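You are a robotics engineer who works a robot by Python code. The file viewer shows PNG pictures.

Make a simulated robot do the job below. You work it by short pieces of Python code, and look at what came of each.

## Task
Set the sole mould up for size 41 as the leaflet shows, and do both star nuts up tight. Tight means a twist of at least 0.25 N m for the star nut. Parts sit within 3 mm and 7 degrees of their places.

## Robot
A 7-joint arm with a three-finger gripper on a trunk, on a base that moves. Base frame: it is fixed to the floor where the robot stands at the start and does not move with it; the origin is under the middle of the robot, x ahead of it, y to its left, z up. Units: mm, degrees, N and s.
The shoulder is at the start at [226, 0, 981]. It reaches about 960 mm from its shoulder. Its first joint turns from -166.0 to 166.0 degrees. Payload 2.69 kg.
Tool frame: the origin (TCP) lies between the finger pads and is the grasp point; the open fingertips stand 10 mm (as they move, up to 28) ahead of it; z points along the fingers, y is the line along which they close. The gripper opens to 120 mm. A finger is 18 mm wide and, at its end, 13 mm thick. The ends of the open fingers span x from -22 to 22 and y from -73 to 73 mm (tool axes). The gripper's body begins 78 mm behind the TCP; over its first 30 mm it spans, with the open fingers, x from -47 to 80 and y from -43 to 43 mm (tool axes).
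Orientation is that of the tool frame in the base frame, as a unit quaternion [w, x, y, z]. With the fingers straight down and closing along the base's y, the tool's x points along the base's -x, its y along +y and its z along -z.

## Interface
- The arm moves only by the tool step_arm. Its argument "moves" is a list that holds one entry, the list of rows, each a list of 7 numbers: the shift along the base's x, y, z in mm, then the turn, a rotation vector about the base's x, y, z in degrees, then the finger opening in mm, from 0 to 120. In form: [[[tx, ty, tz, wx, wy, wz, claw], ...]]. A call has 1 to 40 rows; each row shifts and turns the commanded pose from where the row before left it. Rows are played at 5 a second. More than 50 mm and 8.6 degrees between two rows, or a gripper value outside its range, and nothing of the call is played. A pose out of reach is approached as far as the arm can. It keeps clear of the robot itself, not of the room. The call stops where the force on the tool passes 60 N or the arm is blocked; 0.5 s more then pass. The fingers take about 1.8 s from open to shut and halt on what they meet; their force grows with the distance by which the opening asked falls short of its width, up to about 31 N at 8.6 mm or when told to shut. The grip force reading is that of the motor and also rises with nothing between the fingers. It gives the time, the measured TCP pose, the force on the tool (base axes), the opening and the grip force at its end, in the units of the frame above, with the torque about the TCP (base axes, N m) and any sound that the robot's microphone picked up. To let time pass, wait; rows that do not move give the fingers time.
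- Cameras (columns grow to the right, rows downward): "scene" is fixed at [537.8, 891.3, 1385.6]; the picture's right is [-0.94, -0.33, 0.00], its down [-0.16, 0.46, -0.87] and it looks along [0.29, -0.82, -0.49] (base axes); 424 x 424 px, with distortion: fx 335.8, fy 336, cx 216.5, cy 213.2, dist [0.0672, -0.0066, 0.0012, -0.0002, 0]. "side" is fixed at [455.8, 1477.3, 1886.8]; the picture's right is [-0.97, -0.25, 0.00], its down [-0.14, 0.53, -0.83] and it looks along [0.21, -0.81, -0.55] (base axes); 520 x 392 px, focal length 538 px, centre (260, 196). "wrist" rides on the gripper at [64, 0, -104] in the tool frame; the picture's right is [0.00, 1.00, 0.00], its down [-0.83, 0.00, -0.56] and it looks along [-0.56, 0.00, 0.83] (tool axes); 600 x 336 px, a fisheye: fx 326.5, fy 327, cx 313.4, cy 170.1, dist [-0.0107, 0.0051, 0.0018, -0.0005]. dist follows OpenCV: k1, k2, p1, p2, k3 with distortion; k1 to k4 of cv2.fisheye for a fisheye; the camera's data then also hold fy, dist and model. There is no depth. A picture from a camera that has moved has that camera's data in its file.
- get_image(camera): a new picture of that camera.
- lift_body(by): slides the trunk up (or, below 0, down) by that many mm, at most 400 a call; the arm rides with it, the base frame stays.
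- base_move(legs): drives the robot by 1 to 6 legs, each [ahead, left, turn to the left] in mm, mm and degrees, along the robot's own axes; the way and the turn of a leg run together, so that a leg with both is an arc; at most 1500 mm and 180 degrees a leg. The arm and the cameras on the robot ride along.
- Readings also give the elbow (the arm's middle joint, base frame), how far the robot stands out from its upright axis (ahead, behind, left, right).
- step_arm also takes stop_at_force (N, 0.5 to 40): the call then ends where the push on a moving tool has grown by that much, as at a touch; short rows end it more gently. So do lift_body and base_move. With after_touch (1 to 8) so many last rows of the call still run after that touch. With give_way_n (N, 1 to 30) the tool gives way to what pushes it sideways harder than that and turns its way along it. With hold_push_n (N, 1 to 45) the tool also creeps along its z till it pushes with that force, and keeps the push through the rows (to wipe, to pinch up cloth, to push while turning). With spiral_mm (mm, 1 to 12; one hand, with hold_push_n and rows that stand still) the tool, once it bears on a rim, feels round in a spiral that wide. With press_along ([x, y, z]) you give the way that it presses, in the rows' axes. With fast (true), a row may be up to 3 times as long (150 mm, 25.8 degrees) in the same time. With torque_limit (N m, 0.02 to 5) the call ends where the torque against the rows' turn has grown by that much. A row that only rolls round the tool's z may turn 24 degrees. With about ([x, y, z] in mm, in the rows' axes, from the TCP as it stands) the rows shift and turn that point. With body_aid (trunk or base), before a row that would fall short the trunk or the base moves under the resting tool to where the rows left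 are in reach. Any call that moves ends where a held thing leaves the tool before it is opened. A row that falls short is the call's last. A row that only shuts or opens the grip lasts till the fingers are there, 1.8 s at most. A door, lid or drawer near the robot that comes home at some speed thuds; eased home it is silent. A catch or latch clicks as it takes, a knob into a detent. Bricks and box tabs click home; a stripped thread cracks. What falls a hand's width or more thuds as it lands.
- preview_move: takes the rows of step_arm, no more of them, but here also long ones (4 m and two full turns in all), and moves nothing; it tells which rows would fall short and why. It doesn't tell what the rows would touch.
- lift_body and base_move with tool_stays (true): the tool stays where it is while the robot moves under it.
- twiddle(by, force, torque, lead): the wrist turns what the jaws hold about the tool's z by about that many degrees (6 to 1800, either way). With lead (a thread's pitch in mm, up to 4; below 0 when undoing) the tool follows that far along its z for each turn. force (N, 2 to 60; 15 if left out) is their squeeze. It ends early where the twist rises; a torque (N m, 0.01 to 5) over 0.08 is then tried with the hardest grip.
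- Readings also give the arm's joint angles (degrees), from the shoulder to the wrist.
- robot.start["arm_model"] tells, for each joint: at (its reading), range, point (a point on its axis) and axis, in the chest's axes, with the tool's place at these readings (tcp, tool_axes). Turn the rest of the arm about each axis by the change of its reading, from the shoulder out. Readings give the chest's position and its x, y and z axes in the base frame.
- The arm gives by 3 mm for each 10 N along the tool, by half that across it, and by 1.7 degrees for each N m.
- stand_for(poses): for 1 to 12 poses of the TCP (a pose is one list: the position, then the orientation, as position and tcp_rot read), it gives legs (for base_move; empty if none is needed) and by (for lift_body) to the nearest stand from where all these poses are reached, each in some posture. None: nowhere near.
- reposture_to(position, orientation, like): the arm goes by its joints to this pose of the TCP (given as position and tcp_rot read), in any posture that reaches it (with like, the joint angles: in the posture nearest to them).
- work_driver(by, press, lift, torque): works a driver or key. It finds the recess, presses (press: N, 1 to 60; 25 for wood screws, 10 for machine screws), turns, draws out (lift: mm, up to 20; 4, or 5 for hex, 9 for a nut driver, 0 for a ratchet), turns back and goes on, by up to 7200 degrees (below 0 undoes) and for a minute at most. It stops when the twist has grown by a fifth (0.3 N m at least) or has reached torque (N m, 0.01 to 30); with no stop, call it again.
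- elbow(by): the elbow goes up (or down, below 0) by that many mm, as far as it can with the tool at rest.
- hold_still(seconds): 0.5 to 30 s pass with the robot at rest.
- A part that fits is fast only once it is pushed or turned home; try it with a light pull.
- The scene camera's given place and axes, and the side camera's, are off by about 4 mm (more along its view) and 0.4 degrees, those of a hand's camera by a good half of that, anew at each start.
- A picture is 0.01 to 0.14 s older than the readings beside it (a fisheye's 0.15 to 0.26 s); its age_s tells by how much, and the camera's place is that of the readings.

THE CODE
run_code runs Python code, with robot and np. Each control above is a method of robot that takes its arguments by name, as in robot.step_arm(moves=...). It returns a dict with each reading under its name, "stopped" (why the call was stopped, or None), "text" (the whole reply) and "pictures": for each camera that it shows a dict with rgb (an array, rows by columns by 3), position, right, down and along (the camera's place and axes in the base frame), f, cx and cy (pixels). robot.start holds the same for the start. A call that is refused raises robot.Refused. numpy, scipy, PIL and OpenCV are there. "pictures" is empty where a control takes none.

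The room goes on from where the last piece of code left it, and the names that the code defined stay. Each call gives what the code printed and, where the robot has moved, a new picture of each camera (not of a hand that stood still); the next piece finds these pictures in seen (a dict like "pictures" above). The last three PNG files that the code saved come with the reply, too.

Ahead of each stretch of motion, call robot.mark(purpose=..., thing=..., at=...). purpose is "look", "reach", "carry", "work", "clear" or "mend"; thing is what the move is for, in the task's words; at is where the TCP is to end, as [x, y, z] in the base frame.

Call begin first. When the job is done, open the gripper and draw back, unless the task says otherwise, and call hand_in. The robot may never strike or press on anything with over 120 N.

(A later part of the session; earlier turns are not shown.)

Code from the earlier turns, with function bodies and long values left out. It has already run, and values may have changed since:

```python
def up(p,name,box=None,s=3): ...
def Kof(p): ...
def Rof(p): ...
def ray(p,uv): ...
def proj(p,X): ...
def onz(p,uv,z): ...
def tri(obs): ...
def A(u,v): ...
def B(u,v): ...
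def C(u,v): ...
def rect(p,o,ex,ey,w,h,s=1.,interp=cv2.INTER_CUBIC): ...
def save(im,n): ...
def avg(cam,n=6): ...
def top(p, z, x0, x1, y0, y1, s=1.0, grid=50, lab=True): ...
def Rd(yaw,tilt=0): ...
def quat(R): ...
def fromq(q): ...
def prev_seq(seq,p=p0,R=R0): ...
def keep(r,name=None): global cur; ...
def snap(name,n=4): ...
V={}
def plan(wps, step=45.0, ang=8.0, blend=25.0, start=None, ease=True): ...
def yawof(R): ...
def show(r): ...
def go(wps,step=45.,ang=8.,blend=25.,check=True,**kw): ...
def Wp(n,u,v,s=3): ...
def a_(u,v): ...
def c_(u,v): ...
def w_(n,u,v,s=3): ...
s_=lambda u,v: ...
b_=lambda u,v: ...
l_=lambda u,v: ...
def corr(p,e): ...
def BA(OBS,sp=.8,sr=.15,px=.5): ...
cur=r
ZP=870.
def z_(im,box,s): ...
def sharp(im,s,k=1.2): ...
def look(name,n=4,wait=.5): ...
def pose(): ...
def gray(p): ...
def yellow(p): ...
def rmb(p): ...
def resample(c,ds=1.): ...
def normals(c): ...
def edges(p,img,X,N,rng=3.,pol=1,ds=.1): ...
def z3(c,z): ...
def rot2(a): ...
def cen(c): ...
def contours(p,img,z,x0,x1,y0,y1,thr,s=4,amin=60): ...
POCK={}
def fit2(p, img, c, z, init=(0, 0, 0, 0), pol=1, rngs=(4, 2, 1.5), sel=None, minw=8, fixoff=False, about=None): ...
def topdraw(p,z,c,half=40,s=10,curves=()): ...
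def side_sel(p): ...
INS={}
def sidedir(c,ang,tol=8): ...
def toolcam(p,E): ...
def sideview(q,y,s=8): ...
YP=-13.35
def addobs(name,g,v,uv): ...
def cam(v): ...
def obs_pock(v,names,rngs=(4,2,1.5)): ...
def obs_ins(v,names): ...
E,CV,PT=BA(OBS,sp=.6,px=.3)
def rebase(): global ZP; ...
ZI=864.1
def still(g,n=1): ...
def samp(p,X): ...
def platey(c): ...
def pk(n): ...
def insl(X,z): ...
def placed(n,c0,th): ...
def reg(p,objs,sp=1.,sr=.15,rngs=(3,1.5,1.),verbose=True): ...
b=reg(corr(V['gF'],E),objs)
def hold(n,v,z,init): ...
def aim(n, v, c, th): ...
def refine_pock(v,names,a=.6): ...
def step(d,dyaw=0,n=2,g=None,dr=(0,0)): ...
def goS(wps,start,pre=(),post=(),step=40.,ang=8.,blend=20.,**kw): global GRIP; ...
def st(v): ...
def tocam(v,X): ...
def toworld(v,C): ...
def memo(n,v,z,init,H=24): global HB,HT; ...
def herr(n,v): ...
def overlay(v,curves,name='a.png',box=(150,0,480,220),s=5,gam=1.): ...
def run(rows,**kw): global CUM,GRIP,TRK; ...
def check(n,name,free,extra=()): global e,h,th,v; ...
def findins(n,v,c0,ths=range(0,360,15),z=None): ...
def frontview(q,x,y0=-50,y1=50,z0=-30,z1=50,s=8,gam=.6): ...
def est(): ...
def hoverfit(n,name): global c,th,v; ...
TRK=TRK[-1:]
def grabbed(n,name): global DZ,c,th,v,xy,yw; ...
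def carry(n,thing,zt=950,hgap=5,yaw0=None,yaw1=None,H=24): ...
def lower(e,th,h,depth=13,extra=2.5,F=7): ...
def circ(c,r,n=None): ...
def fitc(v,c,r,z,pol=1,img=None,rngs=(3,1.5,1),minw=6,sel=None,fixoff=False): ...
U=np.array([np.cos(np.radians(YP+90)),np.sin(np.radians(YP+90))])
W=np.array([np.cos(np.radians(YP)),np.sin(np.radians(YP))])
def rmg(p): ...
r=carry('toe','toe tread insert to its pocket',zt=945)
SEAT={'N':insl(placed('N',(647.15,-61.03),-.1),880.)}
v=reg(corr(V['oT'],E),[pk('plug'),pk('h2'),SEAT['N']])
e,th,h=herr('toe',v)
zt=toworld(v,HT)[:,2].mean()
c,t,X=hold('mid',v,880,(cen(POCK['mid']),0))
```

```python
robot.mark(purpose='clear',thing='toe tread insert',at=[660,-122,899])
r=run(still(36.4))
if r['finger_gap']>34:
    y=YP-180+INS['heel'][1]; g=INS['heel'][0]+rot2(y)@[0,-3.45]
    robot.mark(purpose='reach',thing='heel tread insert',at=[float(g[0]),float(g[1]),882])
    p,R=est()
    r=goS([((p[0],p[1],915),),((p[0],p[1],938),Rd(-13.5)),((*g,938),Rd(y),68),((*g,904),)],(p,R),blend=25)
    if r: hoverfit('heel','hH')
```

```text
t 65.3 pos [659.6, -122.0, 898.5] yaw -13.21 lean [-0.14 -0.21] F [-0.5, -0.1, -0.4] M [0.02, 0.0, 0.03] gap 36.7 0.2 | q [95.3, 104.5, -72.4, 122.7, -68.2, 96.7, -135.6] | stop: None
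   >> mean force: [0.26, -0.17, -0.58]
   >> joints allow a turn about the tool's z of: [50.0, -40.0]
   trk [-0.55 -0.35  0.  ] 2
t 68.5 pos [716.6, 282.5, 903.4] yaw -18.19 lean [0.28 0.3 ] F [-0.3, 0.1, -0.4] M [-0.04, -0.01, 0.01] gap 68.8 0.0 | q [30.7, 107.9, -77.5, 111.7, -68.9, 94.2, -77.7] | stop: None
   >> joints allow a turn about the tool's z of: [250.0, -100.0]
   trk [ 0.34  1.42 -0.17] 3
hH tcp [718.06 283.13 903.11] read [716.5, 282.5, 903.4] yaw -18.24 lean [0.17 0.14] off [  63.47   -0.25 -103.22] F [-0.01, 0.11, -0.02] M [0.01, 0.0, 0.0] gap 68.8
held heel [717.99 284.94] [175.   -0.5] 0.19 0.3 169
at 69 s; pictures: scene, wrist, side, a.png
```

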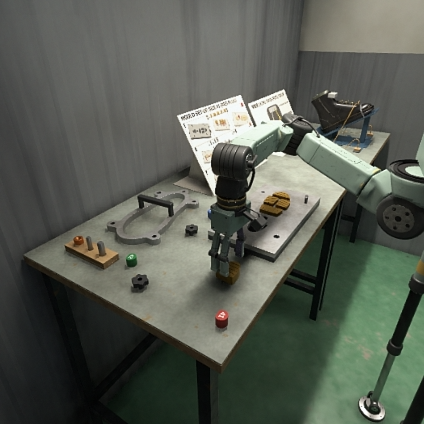

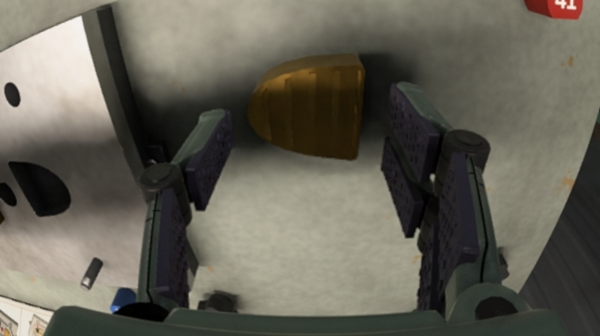

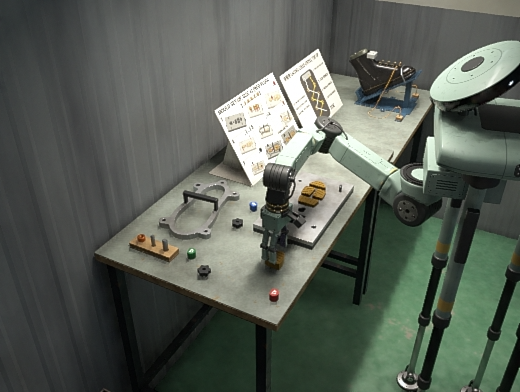

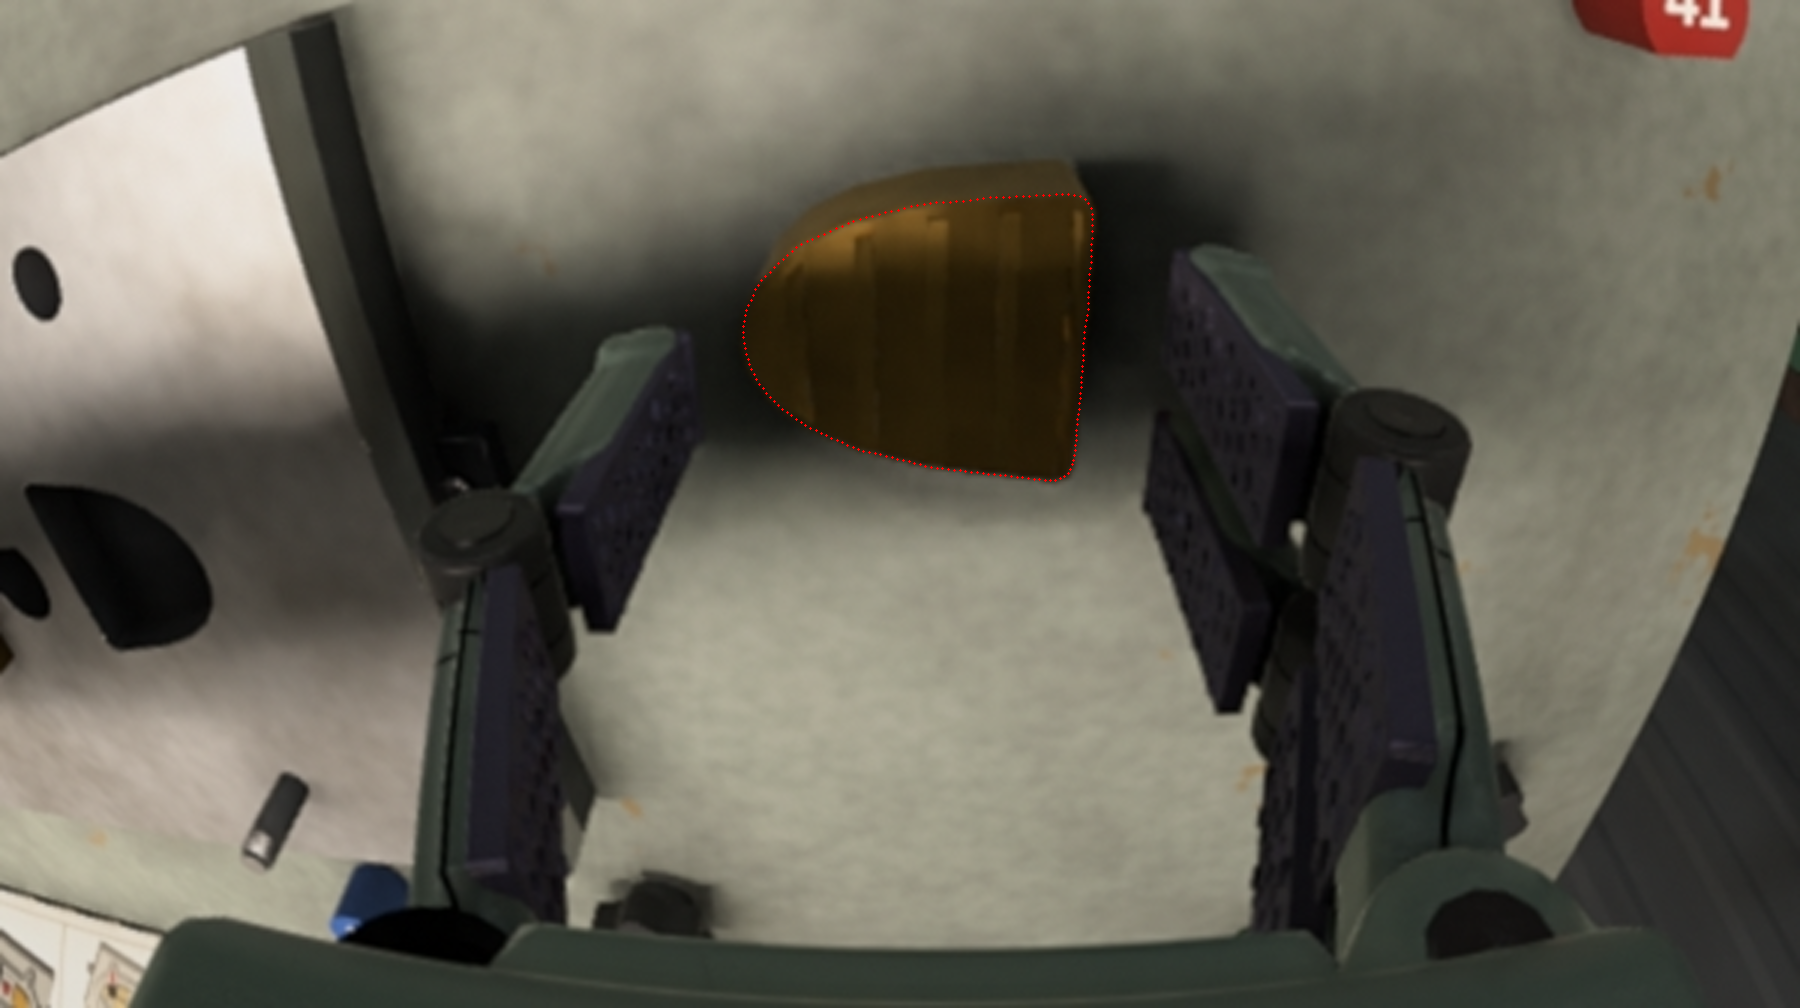

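```python
y=YP-180+INS['heel'][1]; g=INS['heel'][0]+rot2(y)@[0,-3.45]
r=goS([((*g,881.8),Rd(y),63)],st(v),post=still(44),step=15)
grabbed('heel','gH')
if 52<cur['finger_gap']<57:
    r=carry('heel','heel tread insert to its pocket',zt=940,yaw1=-193.4,hgap=5.5)
    if r: check('heel','oH',['plug','h1'],[SEAT['N'],SEAT['mid']])
```

```text
t 70.7 pos [714.7, 280.5, 881.1] yaw -18.19 lean [-0.34  0.05] F [0.7, 0.1, 0.4] M [-0.03, 0.01, 0.0] gap 55.3 31.2 | q [30.8, 106.4, -79.6, 113.2, -70.5, 92.7, -77.2] | stop: None
   >> joints allow a turn about the tool's z of: [250.0, -100.0]
   trk [-0.3   0.66 -0.87] 4
gH tcp [715.68 281.39 880.89] read [714.7, 280.6, 881.1] yaw -18.29 lean [-0.28 -0.  ] off [  63.44   -0.2  -103.21] F [0.01, 0.13, 0.13] M [-0.05, 0.02, 0.02] gap 55.3
held heel [717.64 284.83] [175.46  -0.54] 0.21 0.34 161
held heel [717.63 284.83] [175.48  -0.54] 0.21 0.35 162
aim [701.54  88.46] -193.74577108165613 DZ 16.89700549489862
t 76.8 pos [702.8, 87.2, 917.6] yaw 166.56 lean [-0.27 -0.31] F [-0.8, -0.3, -4.5] M [0.03, -0.03, -0.01] gap 55.3 31.0 | q [64.6, 110.5, -71.8, 123.0, -63.0, 93.5, 76.2] | stop: None
   >> joints allow a turn about the tool's z of: [60.0, -250.0]
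   trk [ 1.01 -1.01  1.74] 5
oH tcp [700.61  87.12 917.56] read [702.8, 87.3, 917.7] yaw 166.57 lean [-0.3  -0.23] off [  63.35   -0.17 -103.2 ] F [0.05, 0.52, -4.67] M [0.02, -0.01, -0.03] gap 55.3
reg [-1.57 -1.21  0.01  0.01 -0.05 -0.09  0.04 -0.45  0.  ] sd [0.28 0.4  0.21 0.11 0.08 0.05] med 0.11 [38, 60, 159, 138] -> tcp [701.97  88.52 916.84] yaw 166.62 lean [-0.27 -0.15]
ERR [-0.03 -0.12] turn 0.38 bottom over plate 6.95
at 77 s; pictures: scene, wrist, side, b.png, a.png
```

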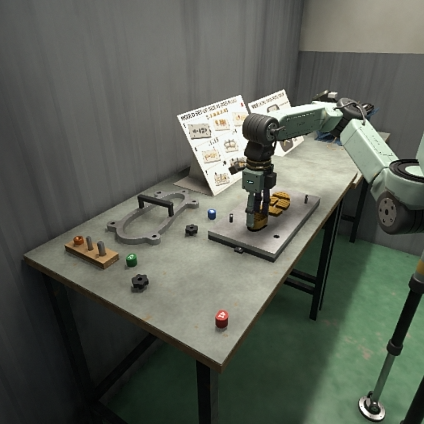

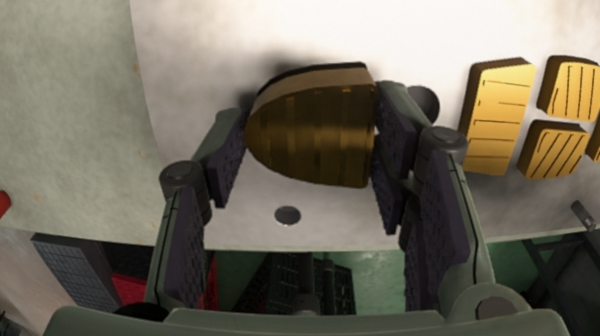

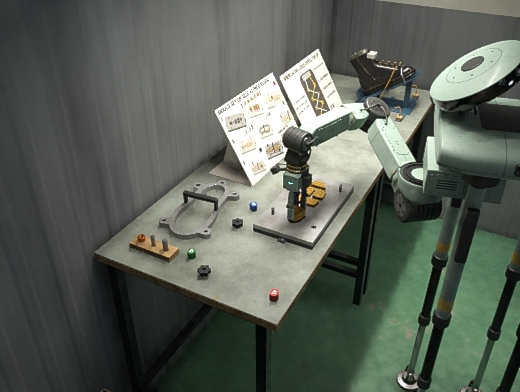

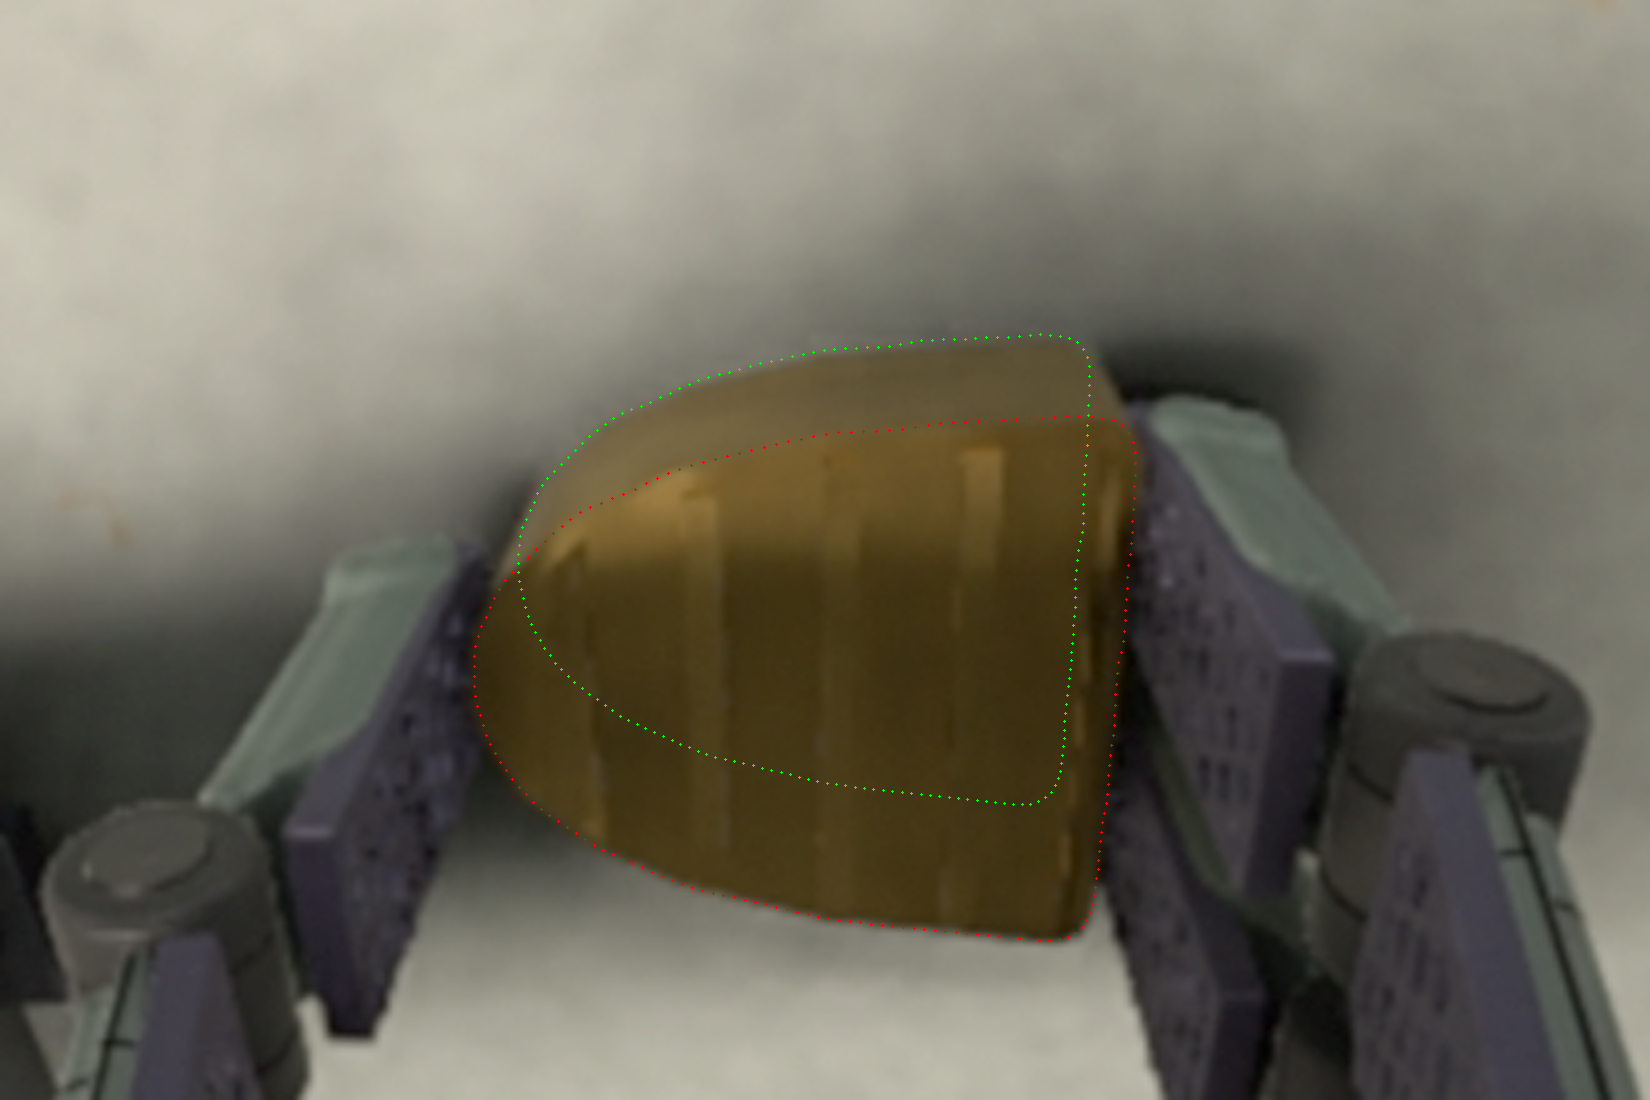

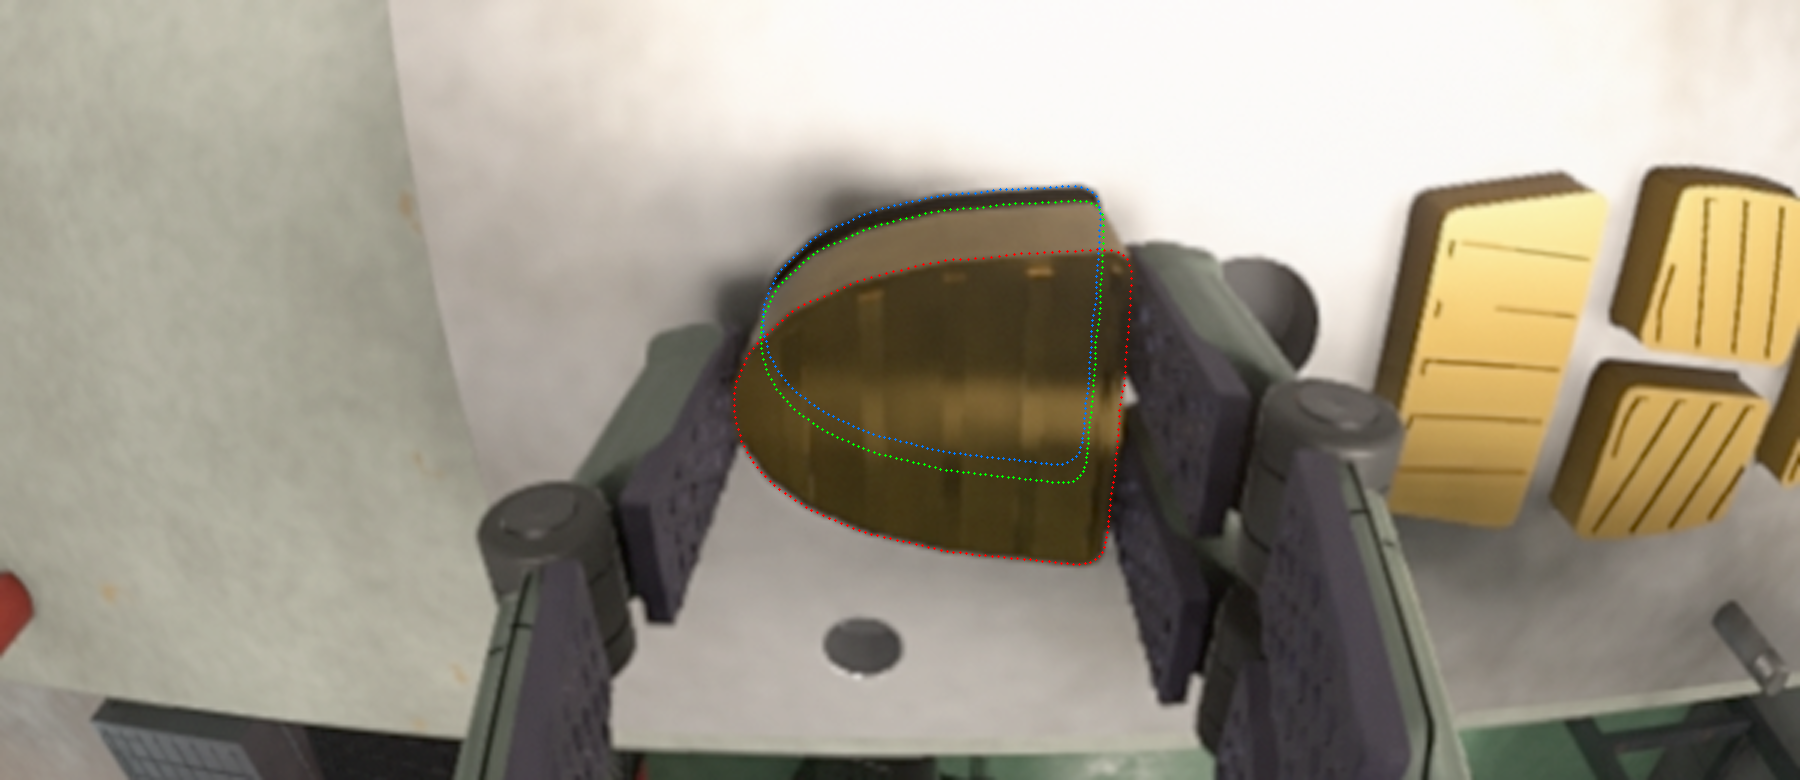

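```python
lower(e,.2,h,extra=2); check('heel','iH',['plug','h1'],[SEAT['N'],SEAT['mid']])
def red(p): f=np.asarray(p['rgb'],float); return f[...,0]-f[...,1]
k=corr(V['hH'],E); save(topdraw(k,864.4,PT['red'],25,12),'b.png')
```

```text
t 79.5 pos [701.6, 87.2, 897.8] yaw 166.56 lean [-0.25 -0.2 ] F [-1.3, -0.5, -3.0] M [0.06, -0.06, 0.01] gap 55.3 31.4 | q [64.6, 109.4, -74.1, 124.4, -65.1, 91.7, 76.6] | stop: stopped in row 7: the force on the tool changed by as much as was asked; the commanded pose now lies on the row's line, as far along as the tool got
   >> joints allow a turn about the tool's z of: [70.0, -250.0]
   >> stopped in row 7: the force on the tool changed by as much as was asked; the commanded pose now lies on the row's line, as far along as the tool got
   trk [0. 0. 0.] 1
iH tcp [702.83  87.96 898.5 ] read [701.6, 87.2, 897.8] yaw 166.55 lean [-0.26 -0.21] off [  63.39   -0.21 -103.23] F [-0.56, -0.03, -2.77] M [0.09, -0.01, 0.04] gap 55.3
reg [-0.45 -0.1   1.4  -0.01 -0.06 -0.15  0.07 -0.43  0.  ] sd [0.31 0.35 0.18 0.11 0.09 0.05] med 0.18 [33, 60, 121, 190] -> tcp [702.25  88.7  897.3 ] yaw 166.63 lean [-0.24 -0.08]
ERR [0.32 0.15] turn 0.40 bottom over plate -12.57
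at 80 s; pictures: scene, wrist, side, a.png, b.png
```

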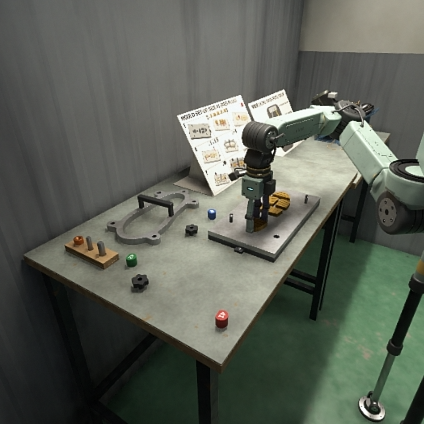

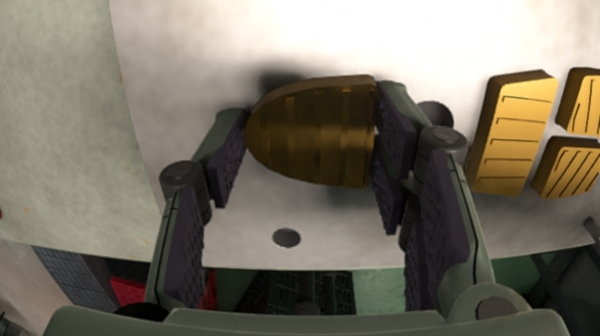

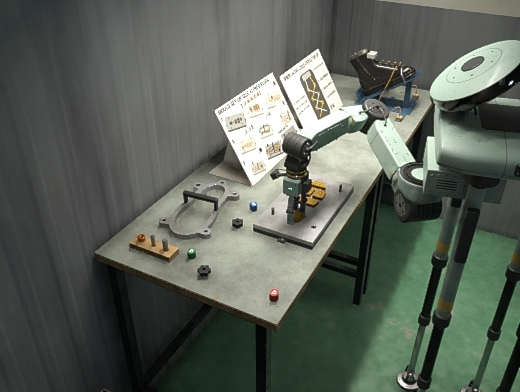

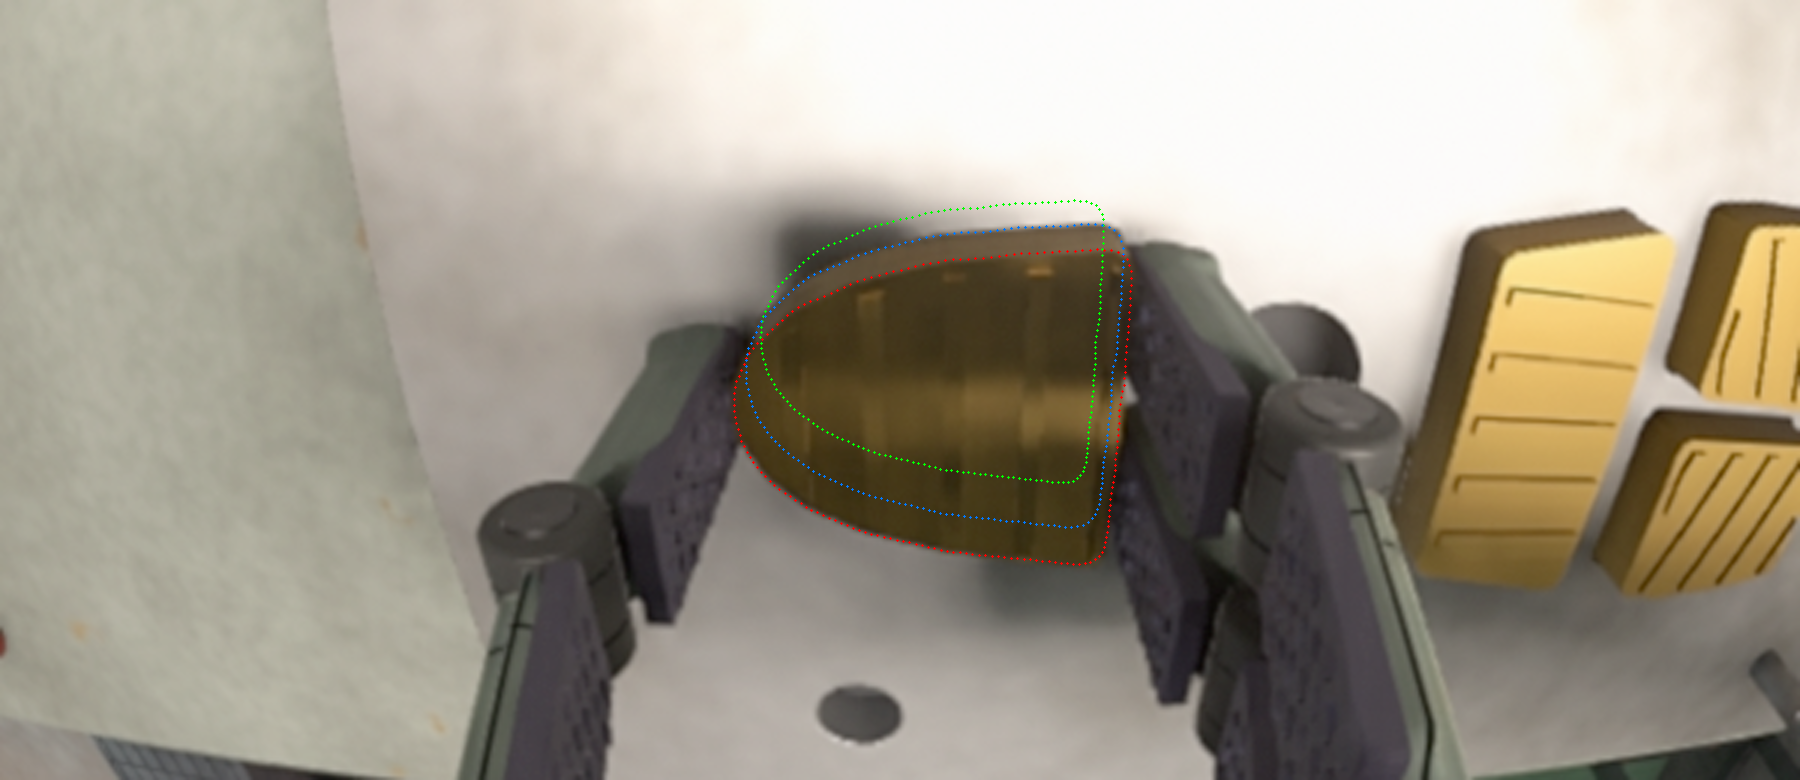

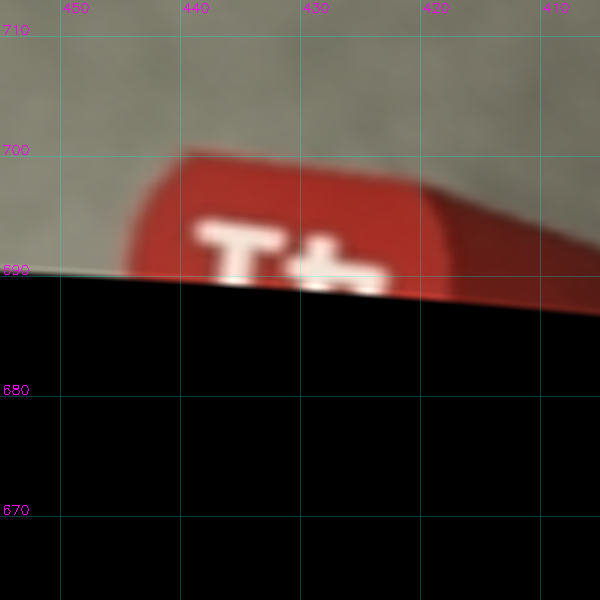

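```python
p,R=est()
t=prev_seq([((702,88,940),Rd(-190)),((688,430,940),Rd(-96.7)),((688,430,882),Rd(-96.7)),((688,430,940),Rd(-100)),((689,230,940),Rd(-190)),((690,34,940),Rd(-286)),((690,34,898),Rd(-286))],p,R); print(t)
INS['plug']=(np.array([688.3,430.3]),-173.4)
if 'every row' in t:
    robot.mark(purpose='clear',thing='heel tread insert',at=[702,88,898])
    r=run(still(63))
    robot.mark(purpose='reach',thing='red size 41 plug',at=[688,430,882])
    p,R=est()
    r=goS([((p[0],p[1],915),),((p[0],p[1],938),Rd(-191)),((687.5,430.3,938),Rd(-96.7),38),((687.5,430.3,904),)],(p,R),blend=25)
    if r:
        p=look('hP'); v=corr(p,E); _rmb=rmb; rmb=red; c,th,X=hold('plug',v,ZI,INS['plug']); rmb=_rmb; overlay(v,[z3(X,ZI),z3(X,ZI-24)])
```

```text
every row is in reach
t 80.5 pos [701.8, 87.3, 897.8] yaw 166.33 lean [-0.11  0.01] F [0.7, 0.3, 0.1] M [-0.03, 0.0, 0.02] gap 62.9 0.1 | q [64.7, 109.3, -74.1, 124.5, -65.1, 91.6, 76.8] | stop: None
   >> mean force: [-0.45, -0.15, -1.1]
   >> joints allow a turn about the tool's z of: [70.0, -250.0]
   trk [0.1  0.05 0.  ] 2
t 83.9 pos [683.6, 429.3, 901.0] yaw -96.49 lean [0. 0.] F [0.6, -0.2, 0.4] M [0.01, 0.03, 0.01] gap 39.2 0.1 | q [6.0, 106.1, -80.7, 98.4, -72.6, 96.5, 11.4] | stop: None
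   >> joints allow a turn about the tool's z of: [160.0, -180.0]
   trk [-2.37 -0.26 -1.96] 3
hP tcp [683.65 429.4  903.18] read [683.6, 429.3, 901.1] yaw -96.59 lean [0.01 0.  ] off [  63.39   -0.21 -103.31] F [0.19, 0.15, -0.08] M [0.01, 0.0, 0.02] gap 39.2
held plug [686.3  429.18] [-173.7    -0.28] 0.09 0.12 85
at 84 s; pictures: scene, wrist, side, a.png
```

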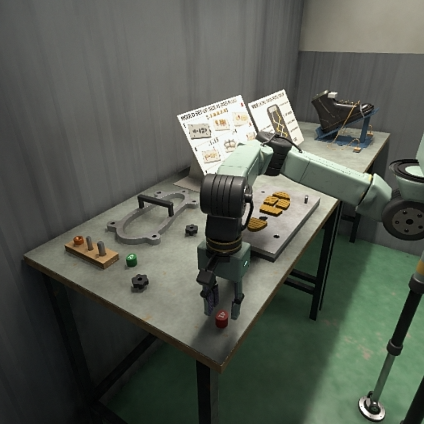

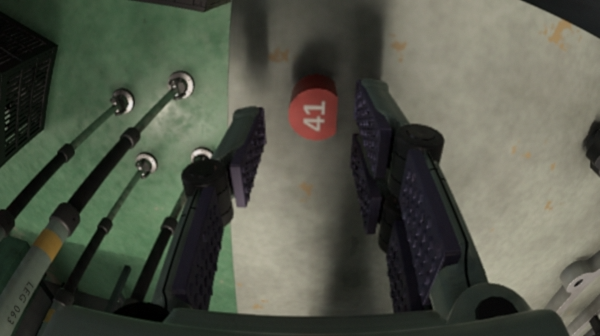

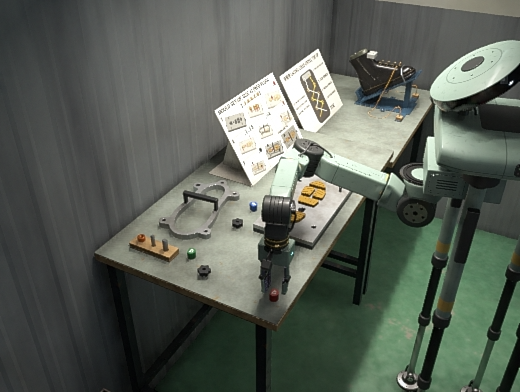

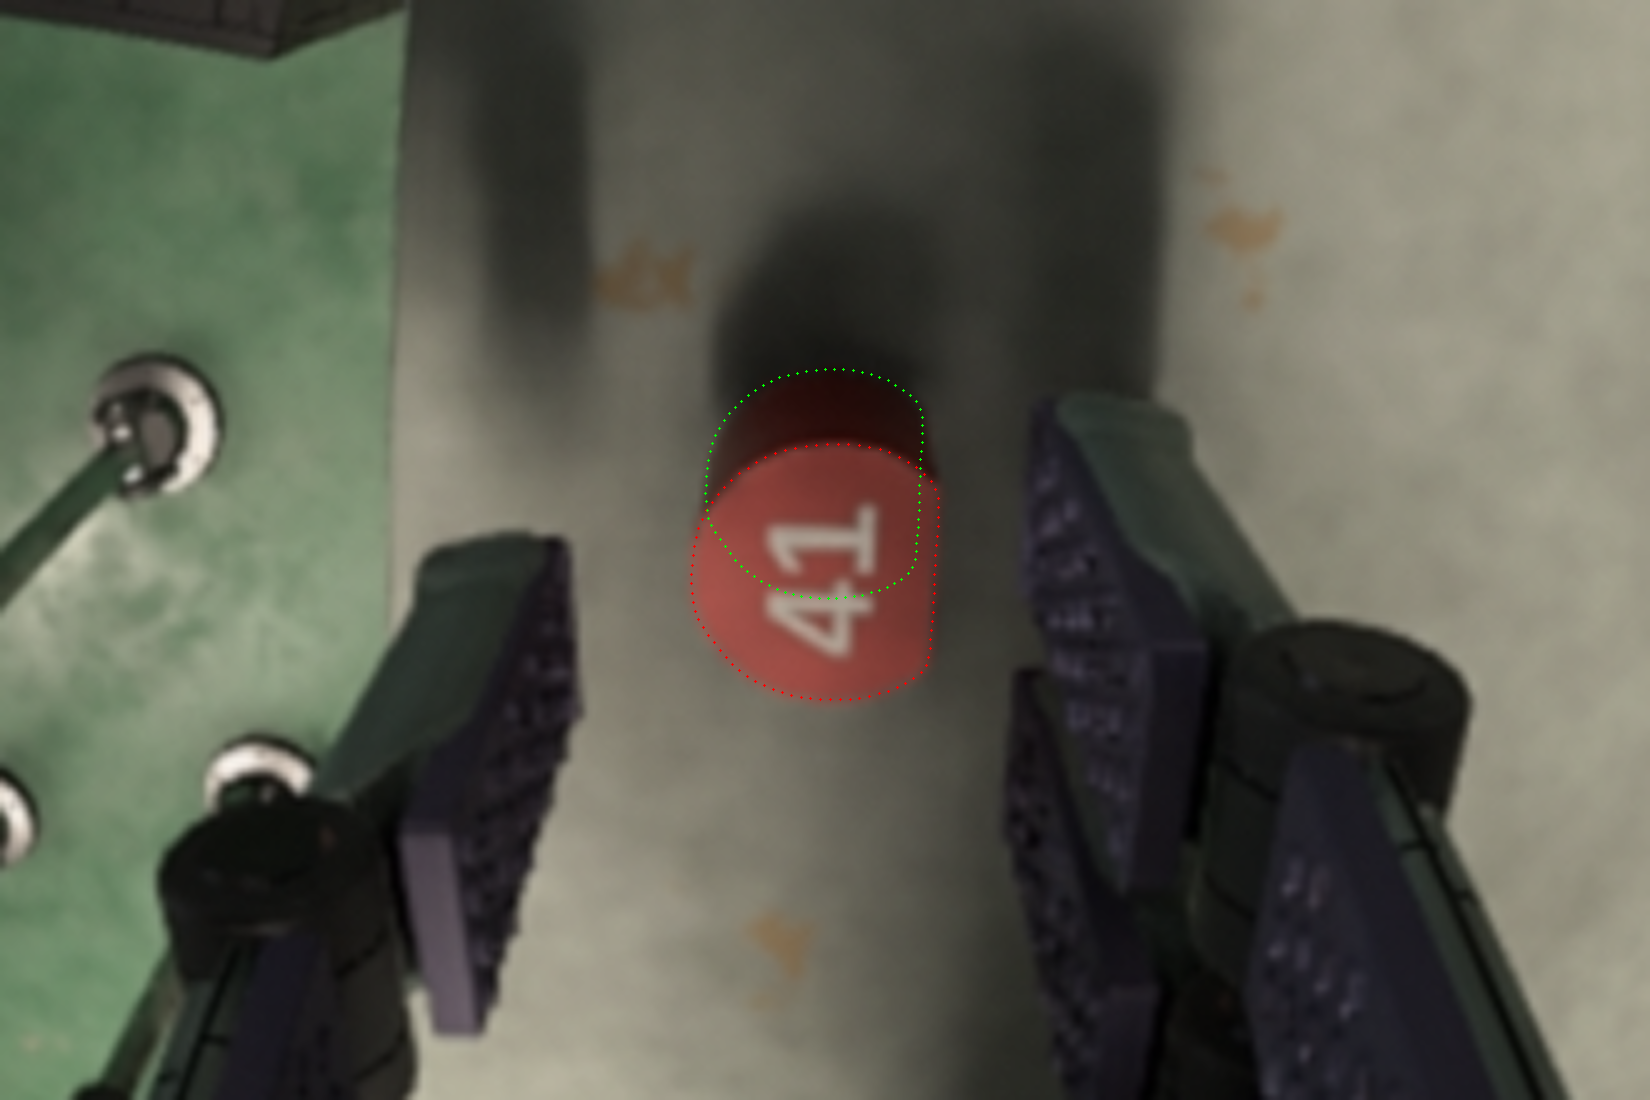

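```python
INS['plug']=(c,th); y=-96.8; g=c+rot2(y)@[-.4,-.75]
s0=(v['tcp']-[0,0,1],v['R'])
r=goS([((*g,882.6),Rd(y),32)],s0,post=still(14),step=15)
rmb=red; grabbed('plug','gP'); rmb=_rmb
if 21<cur['finger_gap']<25:
    TRK=TRK[-2:]
    r=carry('plug','red size 41 plug to its pocket',zt=942,yaw1=-283.4,hgap=6)
    if r: check('plug','oP',['h1'],[SEAT['N'],SEAT['mid']])
```

```text
t 86.3 pos [688.6, 430.2, 883.5] yaw -97.13 lean [0.01 0.16] F [-0.2, -0.5, 0.7] M [-0.02, 0.03, 0.01] gap 23.4 26.1 | q [6.2, 104.8, -82.3, 98.9, -74.1, 95.0, 11.8] | stop: None
   >> joints allow a turn about the tool's z of: [160.0, -180.0]
   trk [0.5  0.28 0.09] 4
gP tcp [688.21 430.64 883.74] read [688.6, 430.2, 883.5] yaw -97.11 lean [ 0.02 -0.06] off [  63.41   -0.23 -103.32] F [0.29, -0.04, -0.04] M [0.02, 0.0, -0.01] gap 23.4
held plug [689.08 429.92] [-173.53   -0.35] 0.1 0.13 85
held plug [689.08 429.92] [-173.47   -0.35] 0.1 0.13 85
aim [690.62  33.18] 76.4157028486453 DZ 19.521242737502348
t 92.6 pos [690.4, 34.3, 919.3] yaw 76.84 lean [ 0.21 -0.27] F [0.5, -0.3, -0.3] M [0.03, -0.01, 0.02] gap 23.4 25.5 | q [75.3, 112.8, -71.5, 124.7, -61.3, 91.2, 156.7] | stop: None
   >> joints allow a turn about the tool's z of: [10.0, -340.0]
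   trk [0.08 0.9  0.76] 3
oP tcp [691.95  34.49 921.53] read [690.2, 34.4, 919.8] yaw 77.05 lean [ 0.29 -0.14] off [  63.39   -0.29 -103.39] F [-0.05, -0.17, -0.31] M [-0.01, -0.01, -0.03] gap 23.4
reg [ 0.1  -0.12  0.45 -0.01  0.   -0.    0.    0.11  0.  ] sd [0.38 0.53 0.68 0.14 0.14 0.13] med 0.16 [0, 0, 110] -> tcp [691.88  34.67 921.1 ] yaw 77.05 lean [ 0.29 -0.13]
ERR [1.54 1.35] turn 0.69 bottom over plate 8.61
at 93 s; pictures: scene, wrist, side, b.png, a.png
```

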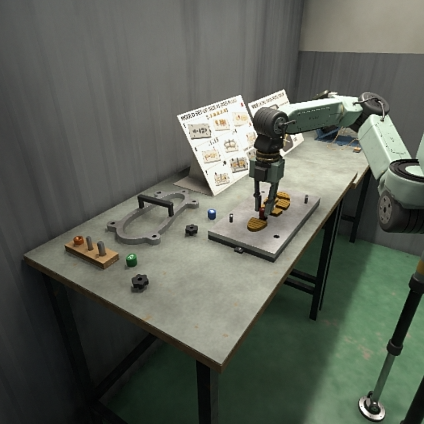

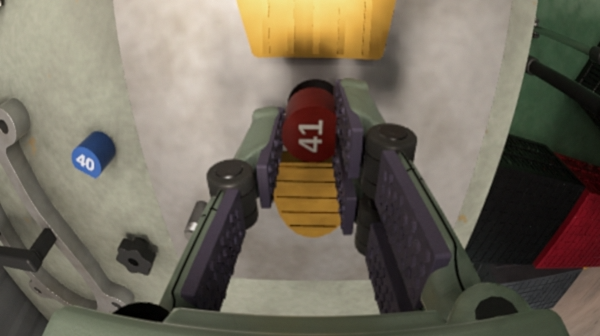

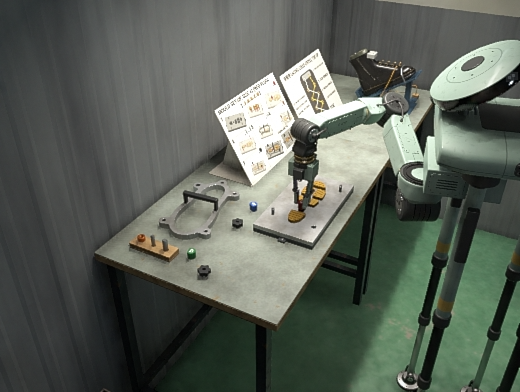

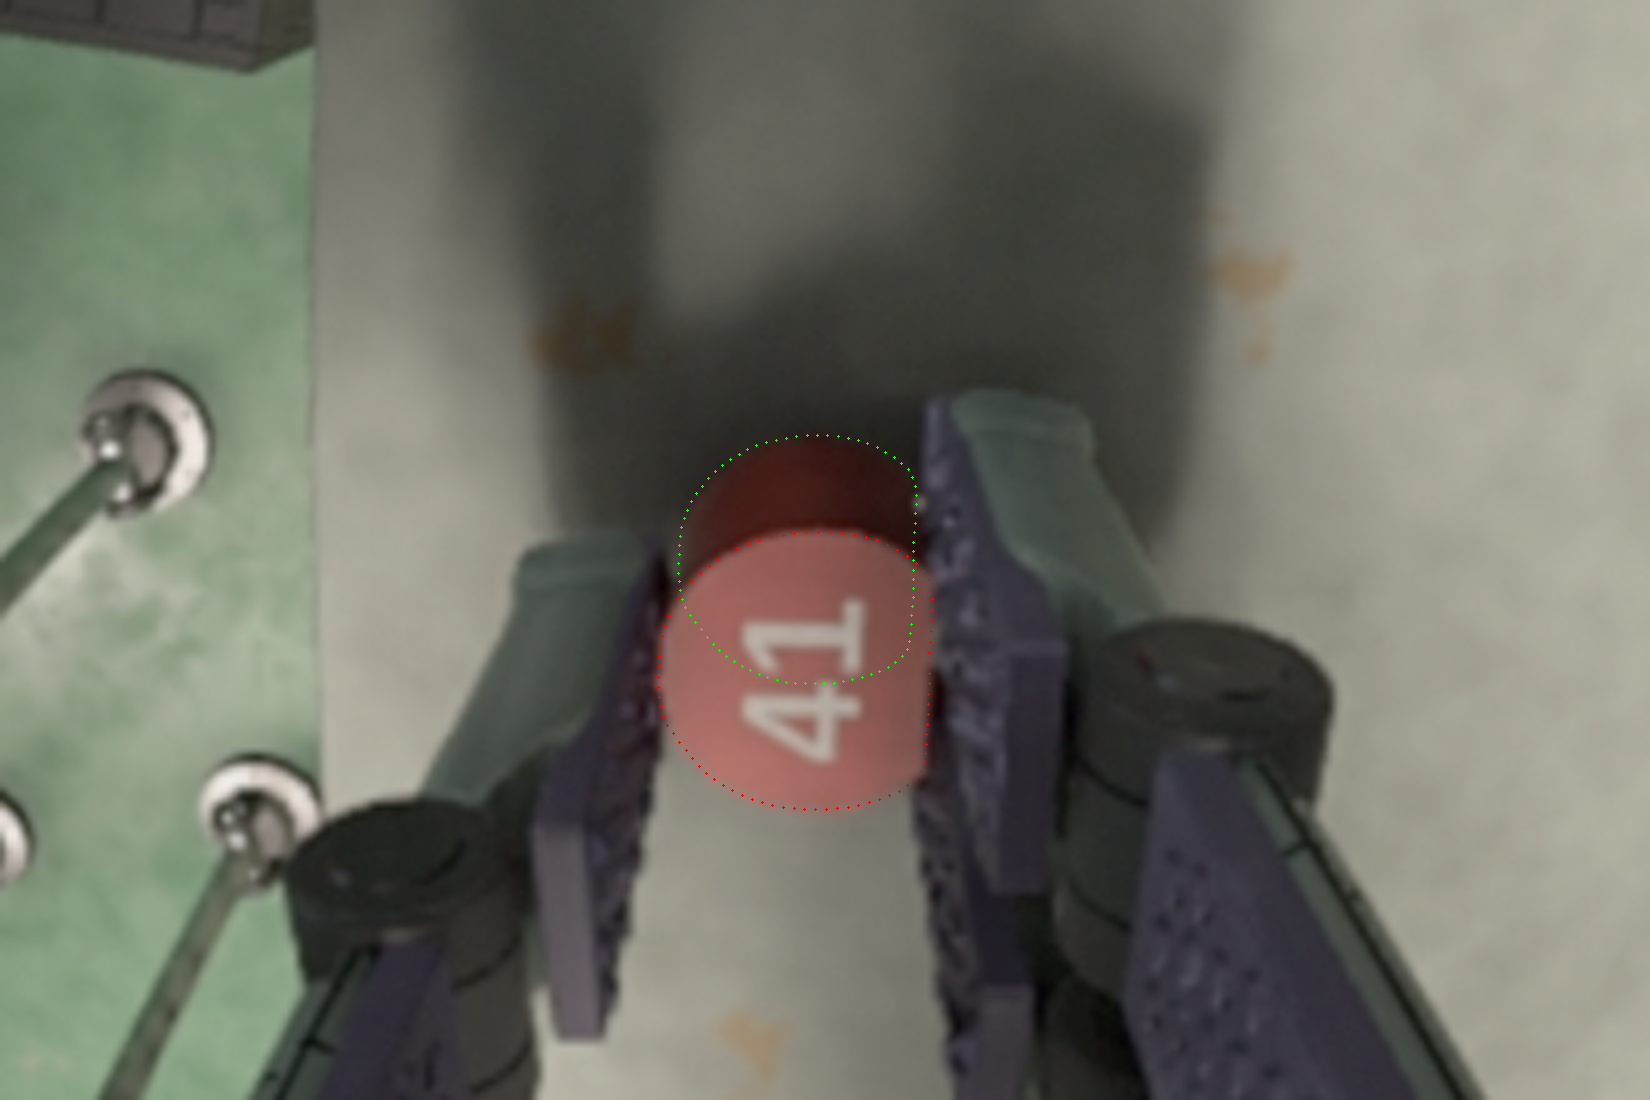

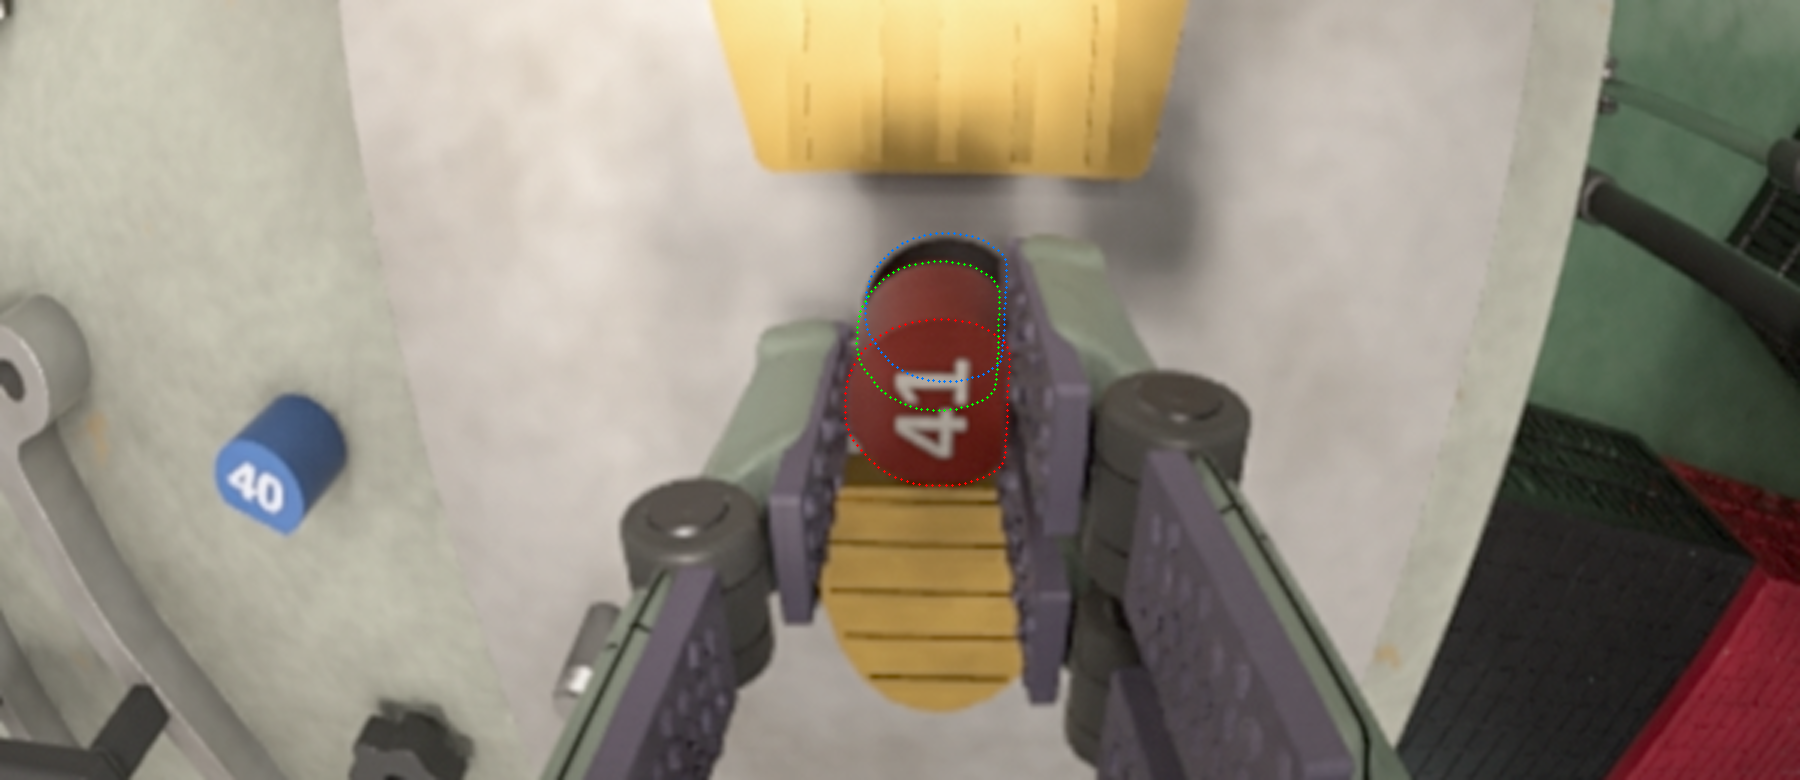

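```python
EDG={'u0':-32.7,'u1':336.5,'w0':563.55,'w1':766.4}
def pedge(k):
    if k[0]=='u': t=np.arange(570,760,2.); X=EDG[k]*U+t[:,None]*W; N=U*(1 if k=='u1' else -1)
    else: t=np.arange(-26,330,2.); X=EDG[k]*W+t[:,None]*U; N=W*(1 if k=='w1' else -1)
    return dict(X=z3(X,ZP),N=z3(np.tile(N,(len(t),1)),0),ch=rmg,pol=-1,minw=2.5,grp=2,ok=lambda p,X,N:platey(samp(p,X-3*N))&(samp(p,X+3*N).mean(1)>70))
for k in EDG:
    o=pedge(k); out=[]
    for vn in ['oF','iF','oN','iN','oM','iM','oT','iT','oH','iH']:
        q=CV[vn]; d,w=edges(q,rmg(q),o['X'],o['N'],3,-1); m=(w>2.5)&o['ok'](q,o['X']+o['N']*d[:,None],o['N'])
        if m.sum()>25: out.append((vn,round(float(np.median(d[m])),2),int(m.sum())))
    print(k,out); EDG[k]+=np.median([a[1] for a in out])*(1 if k[1]=='1' else -1)
def shrink(X,d): return X-normals(X)*d
SEAT['heel']=insl(placed('heel',cen(POCK['heel'])+[.25,.15],.1),880.)
for k in SEAT: SEAT[k]['X']=SEAT[k]['X']-.48*SEAT[k]['N']
PE=[pedge(k) for k in EDG]
o=pk('plug'); m=o['N'][:,:2]@U<-.45; o['X']=o['X'][m]; o['N']=o['N'][m]; o['ok']=lambda p,X,N:np.ones(len(X),bool); ARC=o
v=reg(corr(V['oP'],E),PE+[SEAT['mid'],SEAT['heel'],ARC]); CV['oP']=v; e,th,h=herr('plug',v); overlay(v,[toworld(v,HT),toworld(v,HB),z3(POCK['plug'],ZP)],gam=.7);
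```

```text
u0 [('oF', 0.6, 66), ('iF', 0.8, 73), ('oN', 0.6, 67), ('iN', 0.5, 73), ('oM', 0.7, 91), ('iM', 0.5, 70), ('oT', 0.7, 42), ('iT', 0.7, 52)]
u1 [('oM', -0.4, 57), ('iM', -0.4, 39), ('oH', -0.4, 48), ('iH', -0.35, 60)]
w0 [('oN', 0.9, 126), ('iN', 0.9, 129), ('oH', 0.7, 128), ('iH', 0.0, 51)]
w1 [('oF', 0.5, 126), ('iF', 0.8, 127), ('oM', 0.6, 119), ('iM', 0.4, 111), ('oT', 0.6, 120), ('iT', 0.7, 115)]
reg [ 0.39 -1.19  1.95  0.   -0.08 -0.08 -0.21  0.08 -0.12] sd [0.22 0.22 0.2  0.06 0.06 0.07] med 0.24 [0, 51, 73, 89, 111, 101, 26] -> tcp [691.76  34.62 919.25] yaw 77.07 lean [ 0.39 -0.17]
ERR [1.49 1.27] turn 0.71 bottom over plate 6.76
at 93 s; pictures: a.png
```

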